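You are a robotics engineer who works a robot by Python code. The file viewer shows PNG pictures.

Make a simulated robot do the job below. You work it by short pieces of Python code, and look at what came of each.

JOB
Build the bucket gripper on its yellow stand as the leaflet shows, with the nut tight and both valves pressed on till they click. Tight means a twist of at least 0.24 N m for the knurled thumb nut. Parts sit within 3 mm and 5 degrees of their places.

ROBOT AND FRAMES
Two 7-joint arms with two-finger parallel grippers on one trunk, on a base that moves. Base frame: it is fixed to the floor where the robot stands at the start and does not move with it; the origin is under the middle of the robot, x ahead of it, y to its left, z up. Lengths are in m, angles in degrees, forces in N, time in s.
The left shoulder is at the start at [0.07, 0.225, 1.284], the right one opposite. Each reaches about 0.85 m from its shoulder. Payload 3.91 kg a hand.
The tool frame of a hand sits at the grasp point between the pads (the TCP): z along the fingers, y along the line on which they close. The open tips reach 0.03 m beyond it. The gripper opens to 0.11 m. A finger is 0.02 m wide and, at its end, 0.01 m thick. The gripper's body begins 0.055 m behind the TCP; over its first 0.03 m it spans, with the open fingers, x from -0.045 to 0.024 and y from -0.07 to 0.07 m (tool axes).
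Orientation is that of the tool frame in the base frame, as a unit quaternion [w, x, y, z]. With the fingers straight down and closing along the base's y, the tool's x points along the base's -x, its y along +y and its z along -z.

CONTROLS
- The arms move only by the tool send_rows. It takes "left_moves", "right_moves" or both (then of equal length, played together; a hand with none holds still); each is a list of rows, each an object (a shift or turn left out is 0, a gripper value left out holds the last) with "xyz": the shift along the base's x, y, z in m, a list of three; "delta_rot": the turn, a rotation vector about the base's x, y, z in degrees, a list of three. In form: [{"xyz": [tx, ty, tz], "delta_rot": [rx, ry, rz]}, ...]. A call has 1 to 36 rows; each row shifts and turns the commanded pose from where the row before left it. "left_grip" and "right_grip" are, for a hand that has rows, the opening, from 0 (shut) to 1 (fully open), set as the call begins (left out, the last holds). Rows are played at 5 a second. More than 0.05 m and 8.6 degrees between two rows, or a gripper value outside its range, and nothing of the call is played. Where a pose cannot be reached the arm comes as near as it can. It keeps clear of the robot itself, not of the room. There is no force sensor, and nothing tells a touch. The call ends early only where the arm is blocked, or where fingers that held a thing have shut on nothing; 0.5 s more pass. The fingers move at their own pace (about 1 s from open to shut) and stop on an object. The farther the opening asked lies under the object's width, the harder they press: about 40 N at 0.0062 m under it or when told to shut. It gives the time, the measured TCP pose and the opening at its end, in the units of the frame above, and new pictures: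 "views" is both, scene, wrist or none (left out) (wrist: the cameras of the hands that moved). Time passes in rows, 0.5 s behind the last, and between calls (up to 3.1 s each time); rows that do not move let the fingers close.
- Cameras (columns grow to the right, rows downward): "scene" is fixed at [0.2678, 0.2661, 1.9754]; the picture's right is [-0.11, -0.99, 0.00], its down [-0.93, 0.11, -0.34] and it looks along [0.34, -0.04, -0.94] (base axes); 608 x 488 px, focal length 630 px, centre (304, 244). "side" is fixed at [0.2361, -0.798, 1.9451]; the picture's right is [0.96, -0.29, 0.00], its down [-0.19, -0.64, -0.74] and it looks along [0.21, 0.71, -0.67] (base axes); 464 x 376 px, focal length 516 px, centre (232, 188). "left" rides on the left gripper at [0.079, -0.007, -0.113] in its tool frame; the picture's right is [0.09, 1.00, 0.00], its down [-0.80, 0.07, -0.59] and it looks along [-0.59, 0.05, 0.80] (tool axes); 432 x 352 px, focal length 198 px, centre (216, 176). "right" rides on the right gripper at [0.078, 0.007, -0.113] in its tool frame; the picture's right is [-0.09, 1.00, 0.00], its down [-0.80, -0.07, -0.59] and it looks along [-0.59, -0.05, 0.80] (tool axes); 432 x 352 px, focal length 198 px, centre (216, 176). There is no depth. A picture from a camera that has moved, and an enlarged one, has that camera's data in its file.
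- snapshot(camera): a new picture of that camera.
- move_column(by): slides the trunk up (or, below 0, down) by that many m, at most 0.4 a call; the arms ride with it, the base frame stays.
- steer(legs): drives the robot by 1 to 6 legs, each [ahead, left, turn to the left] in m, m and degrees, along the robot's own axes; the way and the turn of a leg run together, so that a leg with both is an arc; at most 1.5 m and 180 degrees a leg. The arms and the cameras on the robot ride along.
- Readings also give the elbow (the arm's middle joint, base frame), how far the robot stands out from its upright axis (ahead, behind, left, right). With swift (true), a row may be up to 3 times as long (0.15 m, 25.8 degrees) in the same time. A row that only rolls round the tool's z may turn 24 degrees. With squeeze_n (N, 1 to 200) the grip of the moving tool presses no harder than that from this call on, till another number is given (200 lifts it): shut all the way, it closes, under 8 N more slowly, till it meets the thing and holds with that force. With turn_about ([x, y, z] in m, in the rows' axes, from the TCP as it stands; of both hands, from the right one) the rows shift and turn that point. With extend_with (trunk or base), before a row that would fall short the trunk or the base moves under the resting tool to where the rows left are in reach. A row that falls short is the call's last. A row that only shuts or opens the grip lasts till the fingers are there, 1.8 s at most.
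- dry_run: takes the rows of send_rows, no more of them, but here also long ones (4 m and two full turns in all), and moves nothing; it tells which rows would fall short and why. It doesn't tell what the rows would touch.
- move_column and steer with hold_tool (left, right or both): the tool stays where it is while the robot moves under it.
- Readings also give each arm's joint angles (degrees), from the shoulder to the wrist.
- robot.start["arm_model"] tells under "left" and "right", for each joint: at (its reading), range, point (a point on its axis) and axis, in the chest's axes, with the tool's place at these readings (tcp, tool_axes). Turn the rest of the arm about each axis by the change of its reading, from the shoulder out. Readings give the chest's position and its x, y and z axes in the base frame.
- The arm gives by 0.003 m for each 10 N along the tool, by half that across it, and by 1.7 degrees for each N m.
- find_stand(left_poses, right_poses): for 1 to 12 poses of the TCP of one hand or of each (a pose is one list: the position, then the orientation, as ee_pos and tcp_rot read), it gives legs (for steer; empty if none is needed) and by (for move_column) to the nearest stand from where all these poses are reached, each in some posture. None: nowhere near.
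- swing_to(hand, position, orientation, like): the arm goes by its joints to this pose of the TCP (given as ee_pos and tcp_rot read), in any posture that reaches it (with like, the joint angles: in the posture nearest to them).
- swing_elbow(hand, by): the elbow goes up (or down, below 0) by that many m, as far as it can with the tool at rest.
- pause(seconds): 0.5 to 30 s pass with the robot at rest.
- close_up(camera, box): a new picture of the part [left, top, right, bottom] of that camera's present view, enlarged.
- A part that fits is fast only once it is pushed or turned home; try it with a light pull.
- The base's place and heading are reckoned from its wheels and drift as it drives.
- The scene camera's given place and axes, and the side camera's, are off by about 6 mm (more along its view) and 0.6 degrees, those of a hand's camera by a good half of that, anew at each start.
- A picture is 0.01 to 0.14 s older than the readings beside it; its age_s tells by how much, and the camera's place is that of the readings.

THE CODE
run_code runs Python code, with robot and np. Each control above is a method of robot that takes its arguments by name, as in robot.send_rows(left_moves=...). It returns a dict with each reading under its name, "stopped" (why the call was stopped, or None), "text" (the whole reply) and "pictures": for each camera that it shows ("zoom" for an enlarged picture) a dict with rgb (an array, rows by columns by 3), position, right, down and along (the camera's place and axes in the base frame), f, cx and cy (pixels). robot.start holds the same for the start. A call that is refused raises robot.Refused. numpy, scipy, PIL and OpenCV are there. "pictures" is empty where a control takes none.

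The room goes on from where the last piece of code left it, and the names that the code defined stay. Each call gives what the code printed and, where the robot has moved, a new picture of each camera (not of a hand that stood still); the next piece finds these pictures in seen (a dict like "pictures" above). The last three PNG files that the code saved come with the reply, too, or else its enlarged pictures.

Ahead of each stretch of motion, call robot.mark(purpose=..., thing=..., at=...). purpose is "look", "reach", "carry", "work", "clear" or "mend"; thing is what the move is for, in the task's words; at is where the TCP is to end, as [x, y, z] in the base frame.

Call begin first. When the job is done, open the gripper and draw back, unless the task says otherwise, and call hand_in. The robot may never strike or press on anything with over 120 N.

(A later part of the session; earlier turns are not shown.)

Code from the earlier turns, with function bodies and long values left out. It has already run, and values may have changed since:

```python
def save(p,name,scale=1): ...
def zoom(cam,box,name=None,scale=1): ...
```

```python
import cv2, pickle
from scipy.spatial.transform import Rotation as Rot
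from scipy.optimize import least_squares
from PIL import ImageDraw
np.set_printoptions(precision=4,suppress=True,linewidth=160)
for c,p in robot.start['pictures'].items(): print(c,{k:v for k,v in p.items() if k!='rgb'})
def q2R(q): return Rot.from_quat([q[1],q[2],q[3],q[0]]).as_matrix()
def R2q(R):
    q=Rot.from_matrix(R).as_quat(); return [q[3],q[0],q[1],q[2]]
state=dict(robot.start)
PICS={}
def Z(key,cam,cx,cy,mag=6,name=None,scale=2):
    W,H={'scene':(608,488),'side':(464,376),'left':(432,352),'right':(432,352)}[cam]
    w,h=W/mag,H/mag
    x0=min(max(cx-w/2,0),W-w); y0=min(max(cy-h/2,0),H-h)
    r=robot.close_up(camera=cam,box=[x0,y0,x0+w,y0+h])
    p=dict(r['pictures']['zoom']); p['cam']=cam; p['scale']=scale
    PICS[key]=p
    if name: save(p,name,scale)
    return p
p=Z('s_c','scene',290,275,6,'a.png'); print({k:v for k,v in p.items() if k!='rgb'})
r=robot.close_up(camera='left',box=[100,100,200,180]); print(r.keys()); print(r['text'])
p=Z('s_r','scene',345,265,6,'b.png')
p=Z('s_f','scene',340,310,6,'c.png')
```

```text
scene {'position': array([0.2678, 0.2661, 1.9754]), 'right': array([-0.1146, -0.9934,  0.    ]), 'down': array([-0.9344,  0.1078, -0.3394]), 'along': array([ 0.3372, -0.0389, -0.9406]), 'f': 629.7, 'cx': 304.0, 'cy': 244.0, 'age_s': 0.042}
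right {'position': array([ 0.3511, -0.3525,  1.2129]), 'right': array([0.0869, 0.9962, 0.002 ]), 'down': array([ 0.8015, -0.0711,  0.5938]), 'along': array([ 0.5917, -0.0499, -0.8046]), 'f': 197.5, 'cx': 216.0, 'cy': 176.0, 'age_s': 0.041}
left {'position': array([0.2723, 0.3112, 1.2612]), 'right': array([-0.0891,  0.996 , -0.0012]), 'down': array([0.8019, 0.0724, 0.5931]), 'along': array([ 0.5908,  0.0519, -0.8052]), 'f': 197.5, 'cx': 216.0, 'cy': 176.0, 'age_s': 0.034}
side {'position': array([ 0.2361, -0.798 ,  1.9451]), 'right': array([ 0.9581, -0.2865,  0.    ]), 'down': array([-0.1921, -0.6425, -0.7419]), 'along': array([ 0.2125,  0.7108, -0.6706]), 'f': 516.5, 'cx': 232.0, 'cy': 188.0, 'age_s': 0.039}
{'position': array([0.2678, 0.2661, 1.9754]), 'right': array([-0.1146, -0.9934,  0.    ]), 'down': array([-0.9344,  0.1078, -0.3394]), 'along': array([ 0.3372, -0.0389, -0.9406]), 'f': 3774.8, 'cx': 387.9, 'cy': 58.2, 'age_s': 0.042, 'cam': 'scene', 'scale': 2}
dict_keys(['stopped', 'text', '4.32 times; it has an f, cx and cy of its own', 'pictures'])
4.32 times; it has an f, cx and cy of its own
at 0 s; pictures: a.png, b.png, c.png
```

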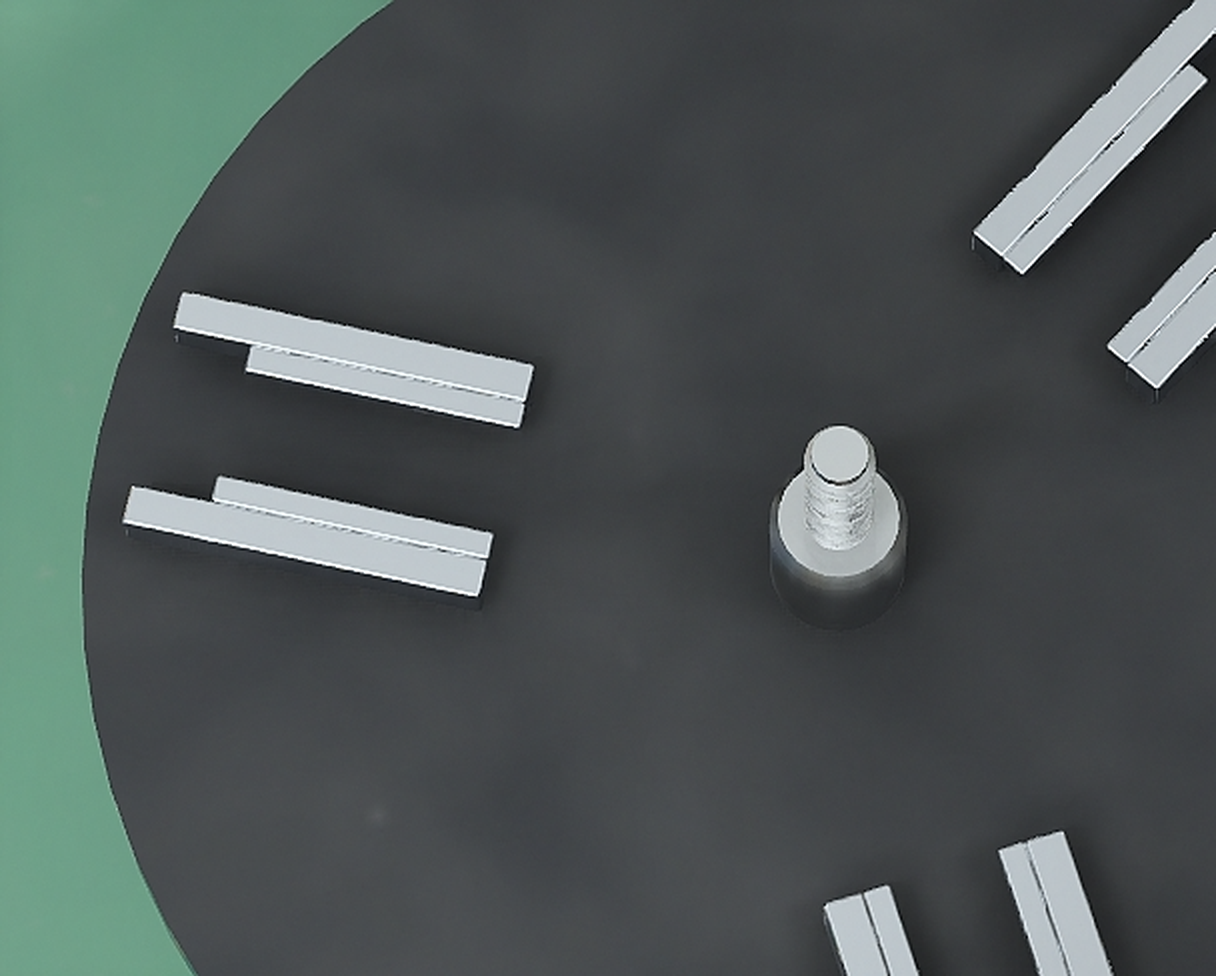

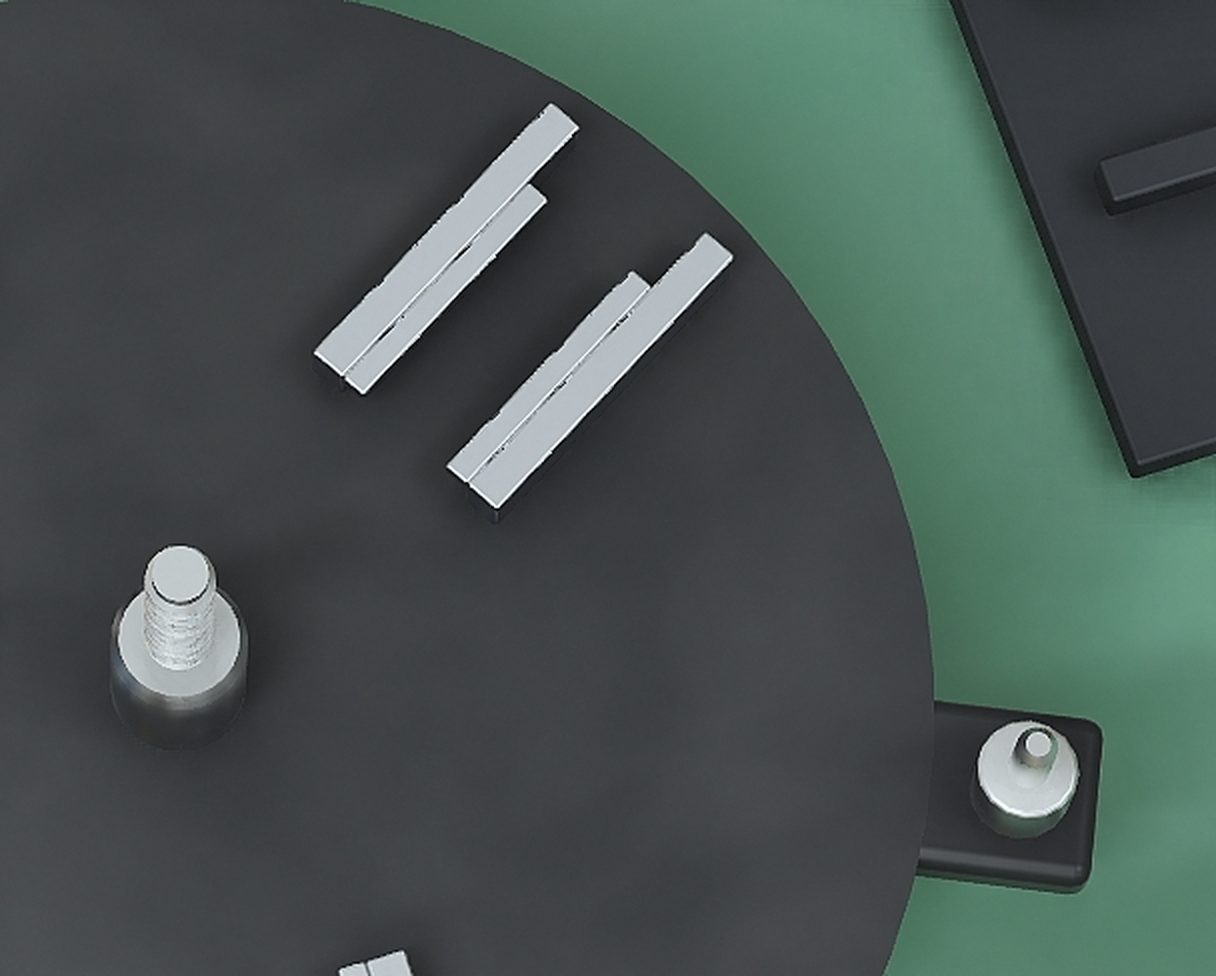

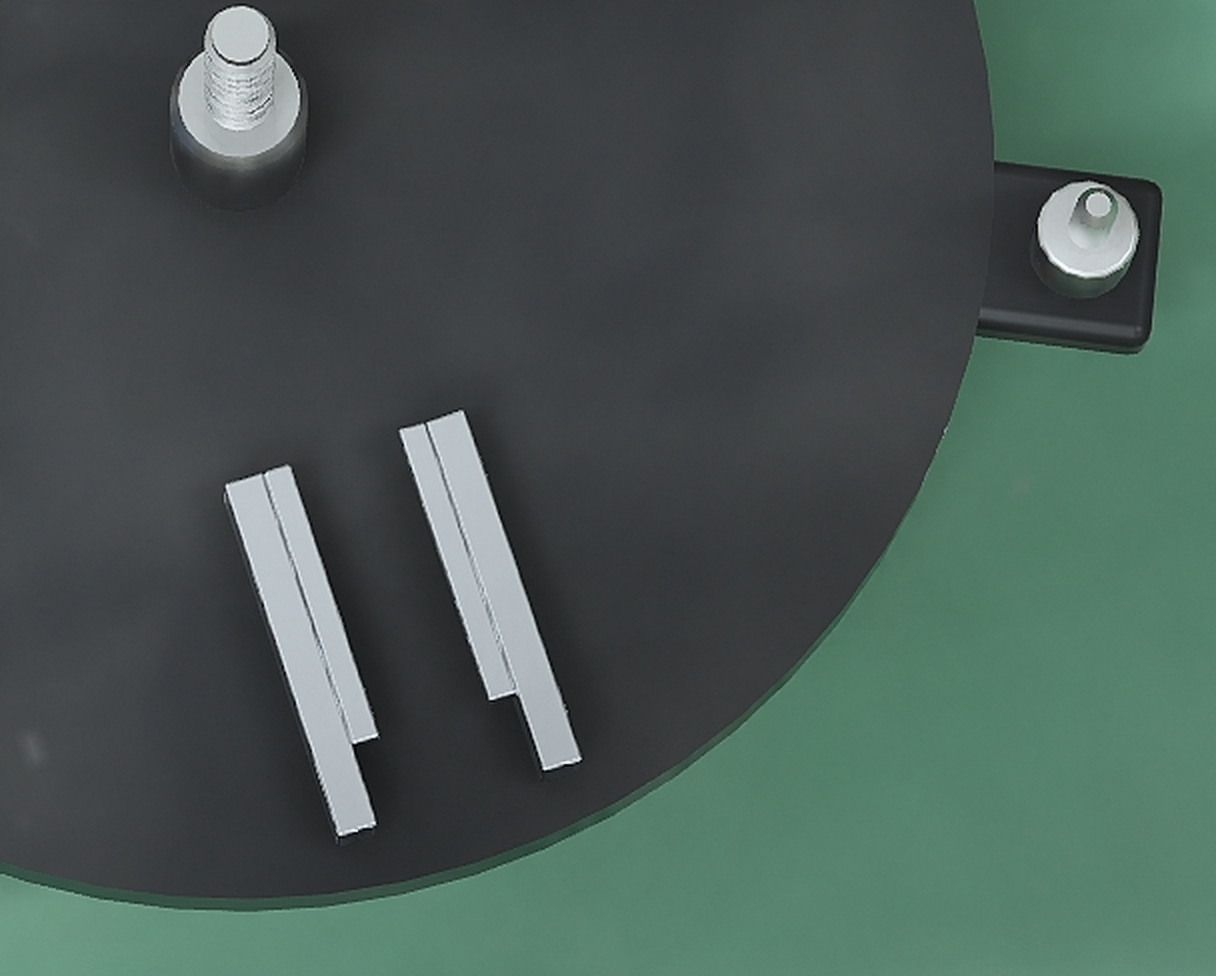

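```python
p=Z('d_c','side',242,207,6,'a.png',2.5)
p=Z('l_c','left',178,178,6,'b.png',2.5)
p=Z('l_b','left',297,112,6,'c.png',2.5)
```

```text
at 0 s; pictures: a.png, b.png, c.png
```

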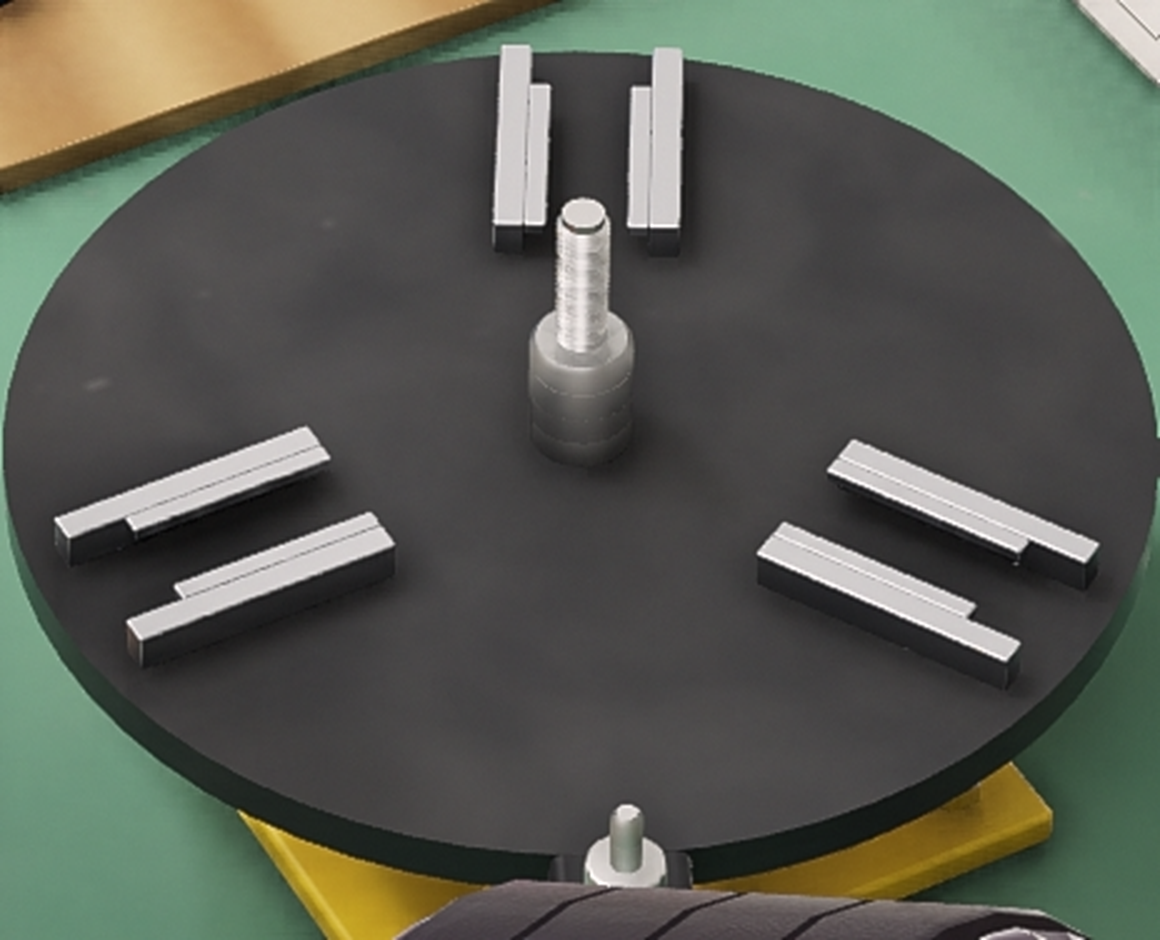

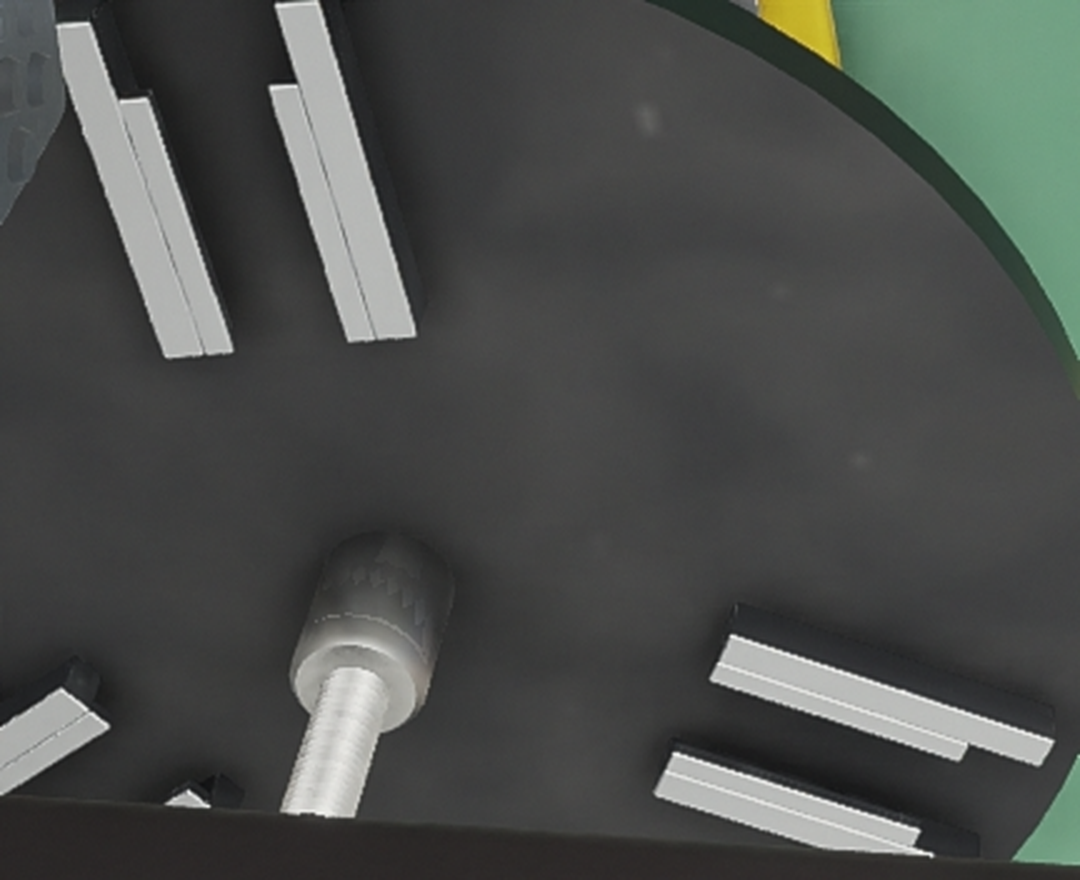

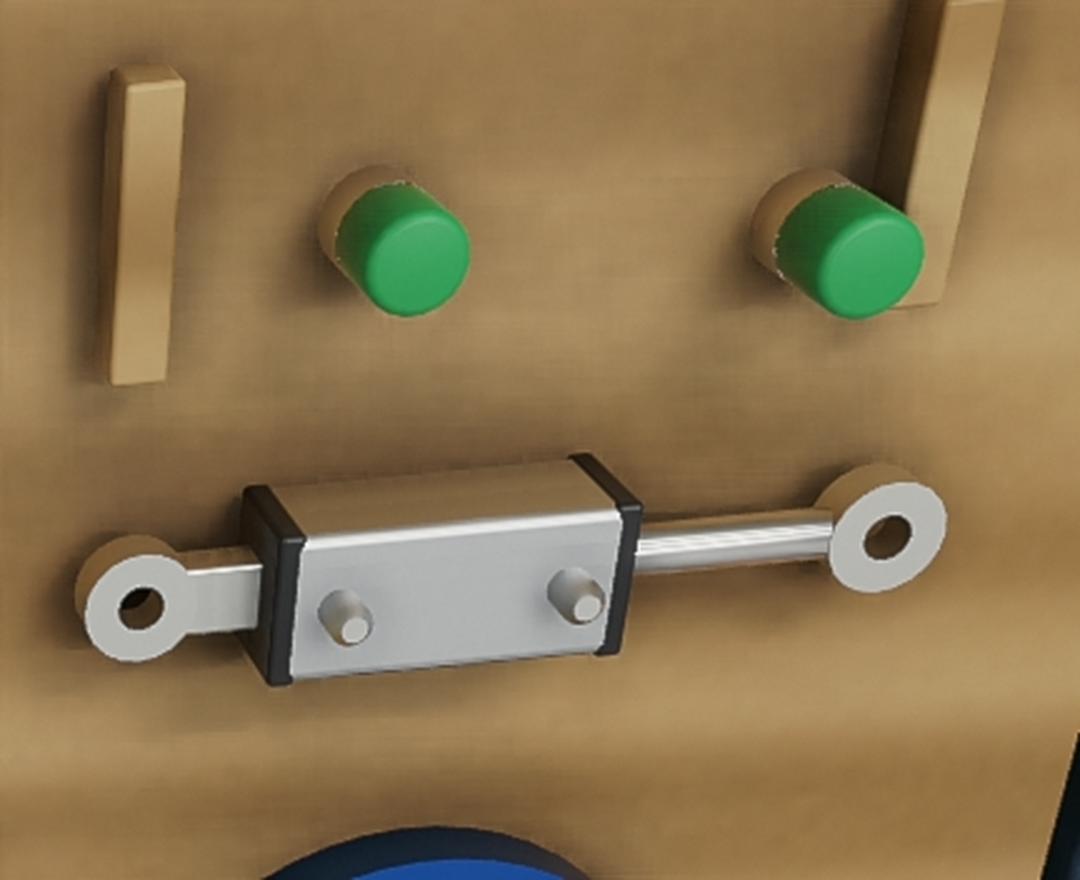

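```python
p=Z('d_b','side',175,172,6,'a.png',2.5)
p=Z('s_cyl','scene',168,402,6,'b.png',2)
p=Z('s_blue','scene',165,345,6,'c.png',2)
```

```text
at 0 s; pictures: a.png, b.png, c.png
```

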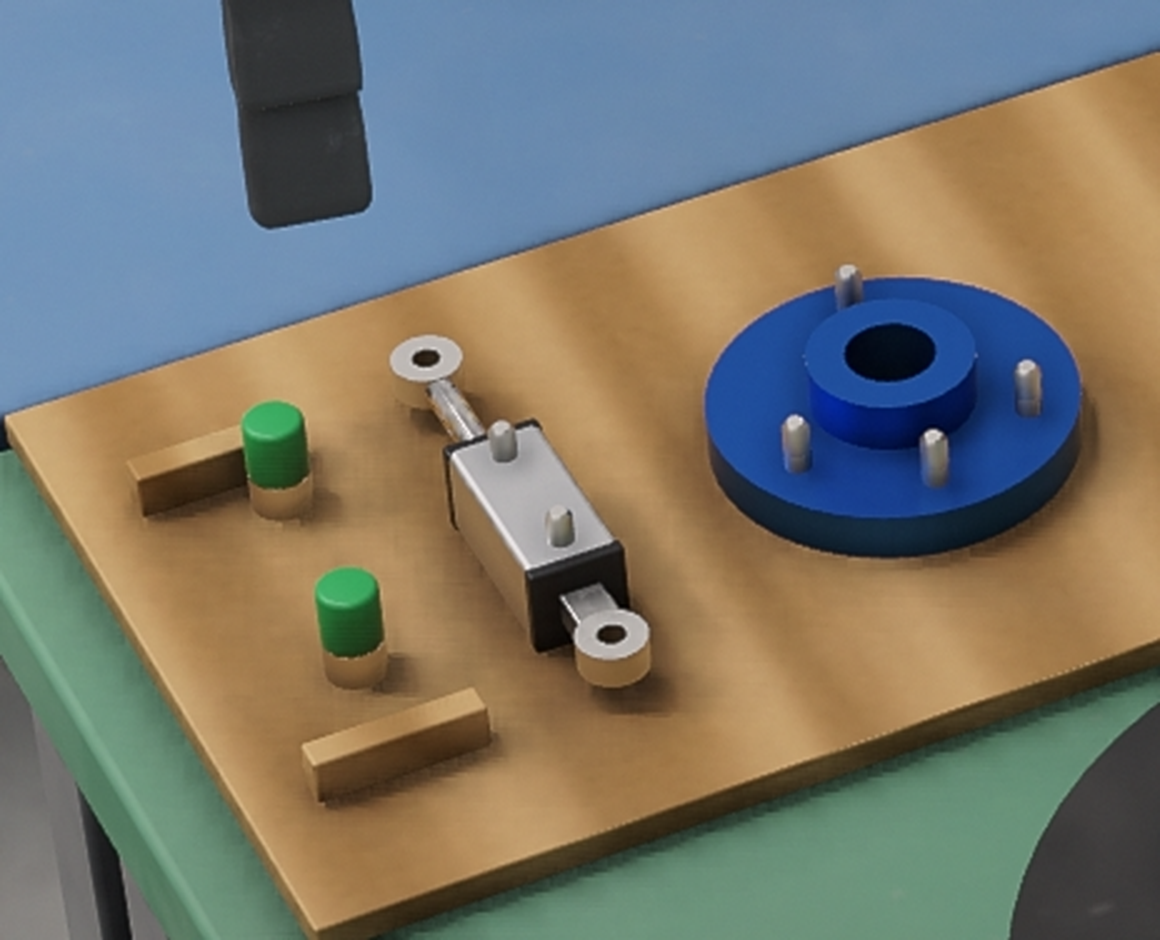

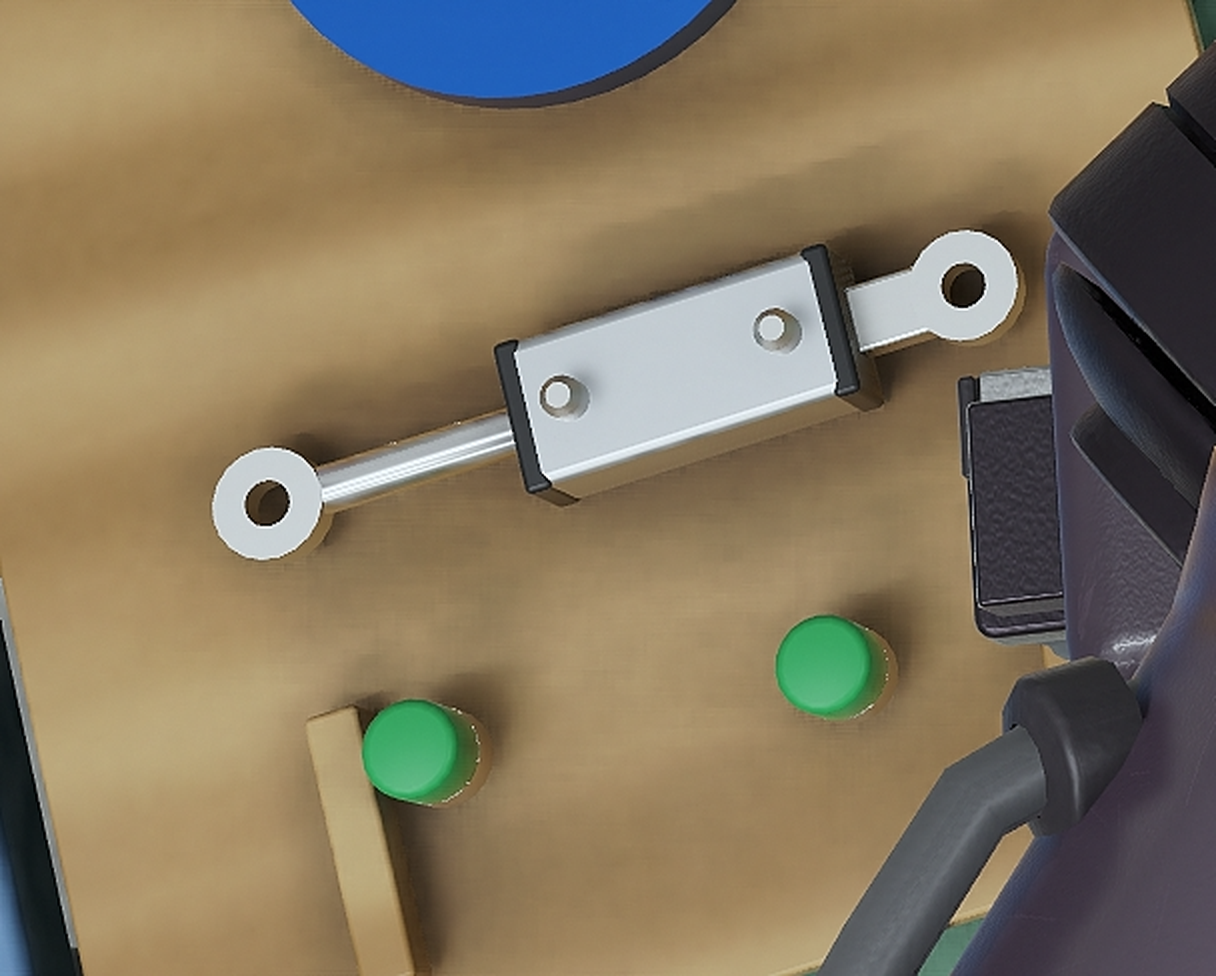

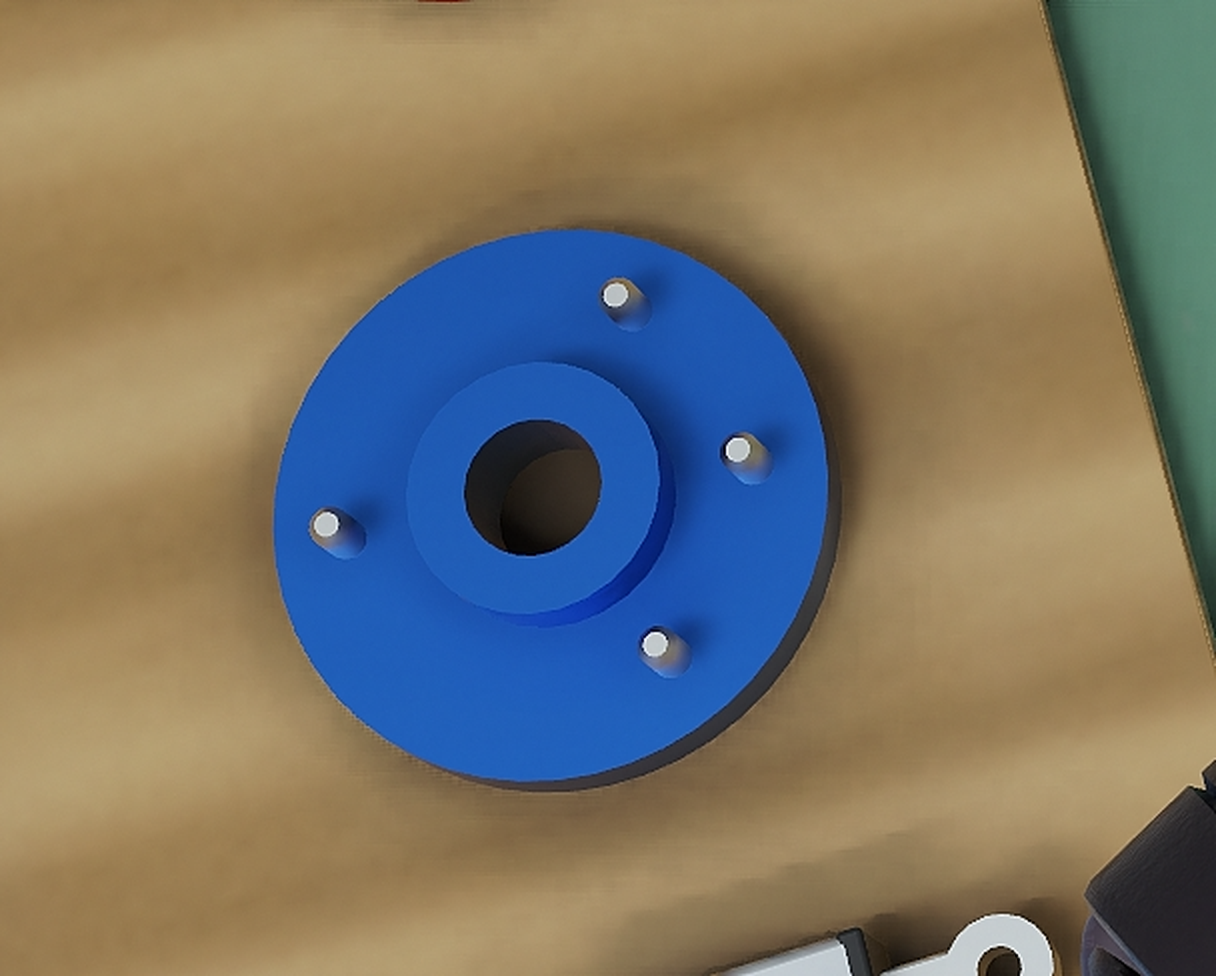

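```python
p=Z('s_j','scene',397,118,6,'a.png',2)
p=Z('s_l','scene',407,172,6,'b.png',2)
p=Z('d_j','side',385,255,6,'c.png',2.5)
```

```text
at 0 s; pictures: a.png, b.png, c.png
```

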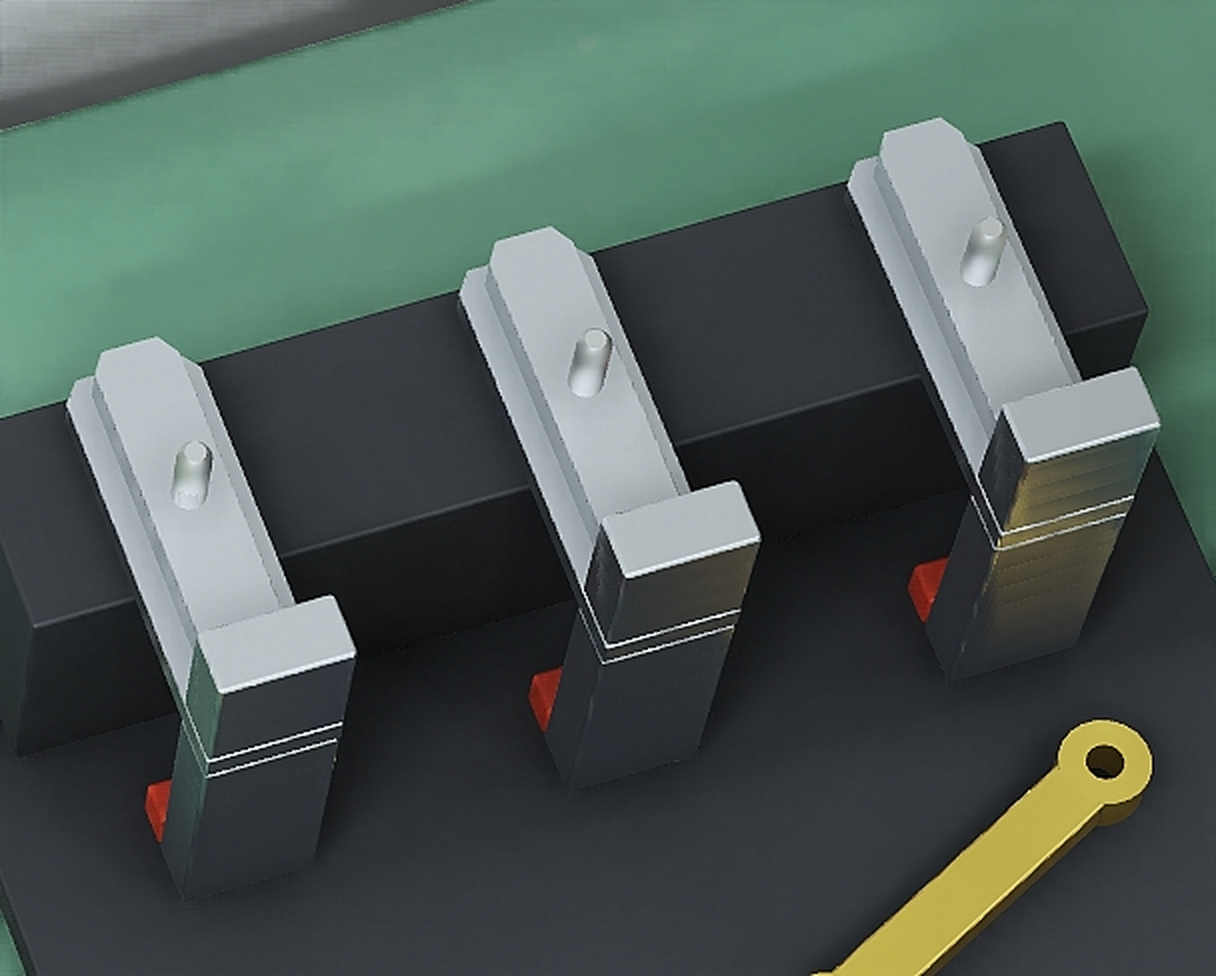

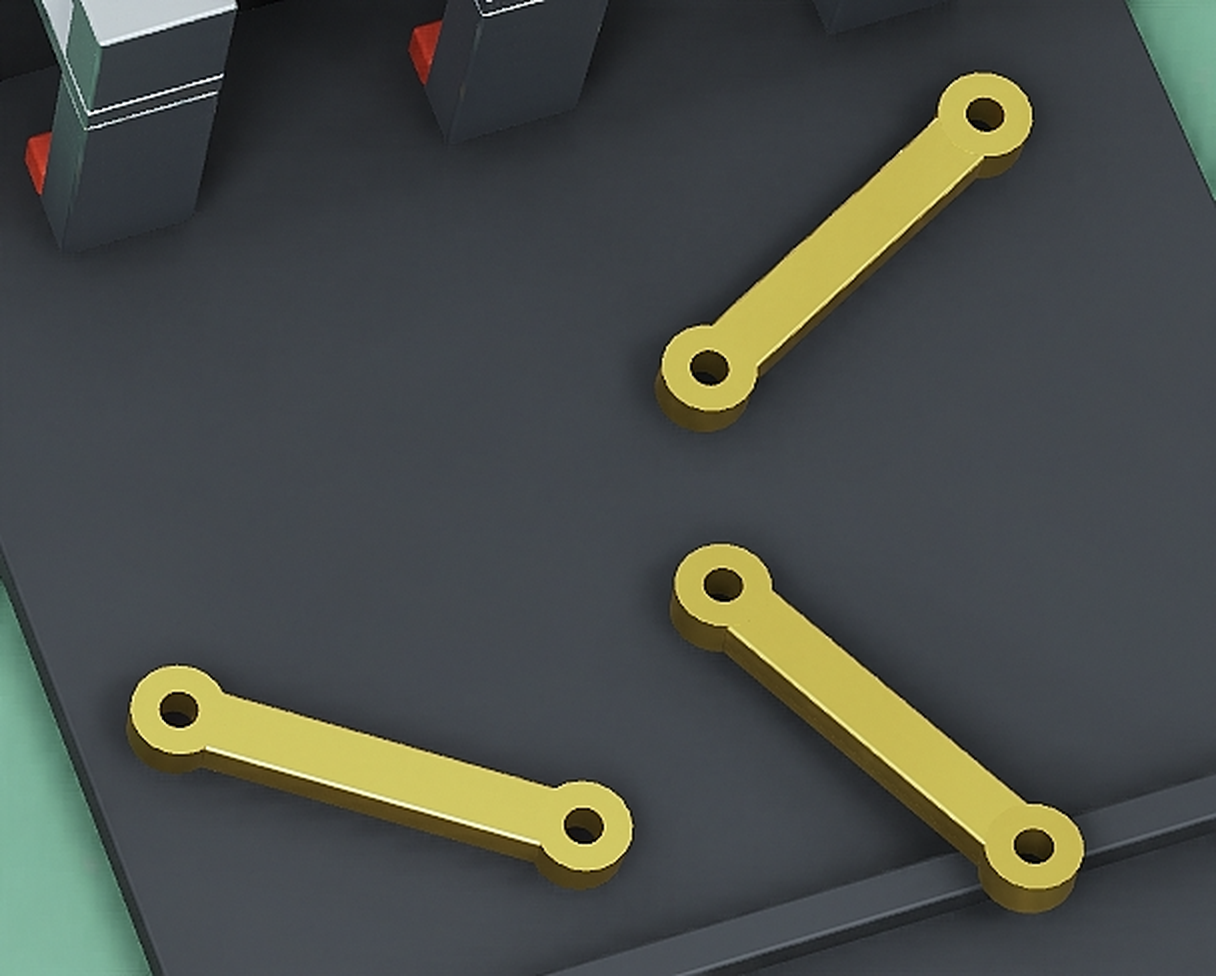

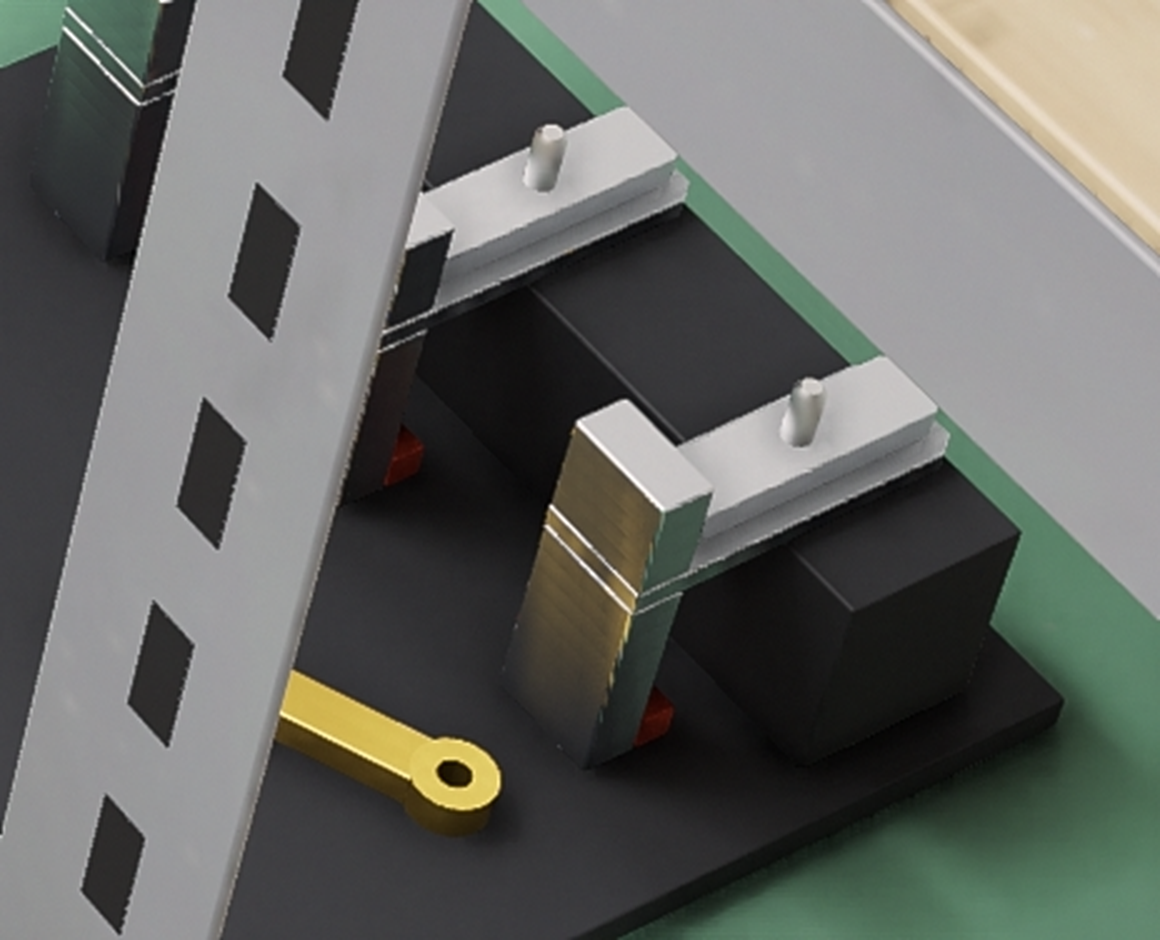

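```python
p=Z('d_l','side',345,262,6,'a.png',2.5)
p=Z('s_red','scene',135,283,6,'b.png',2)
p=Z('d_red','side',215,158,6,'c.png',2.5)
```

```text
at 0 s; pictures: a.png, b.png, c.png
```

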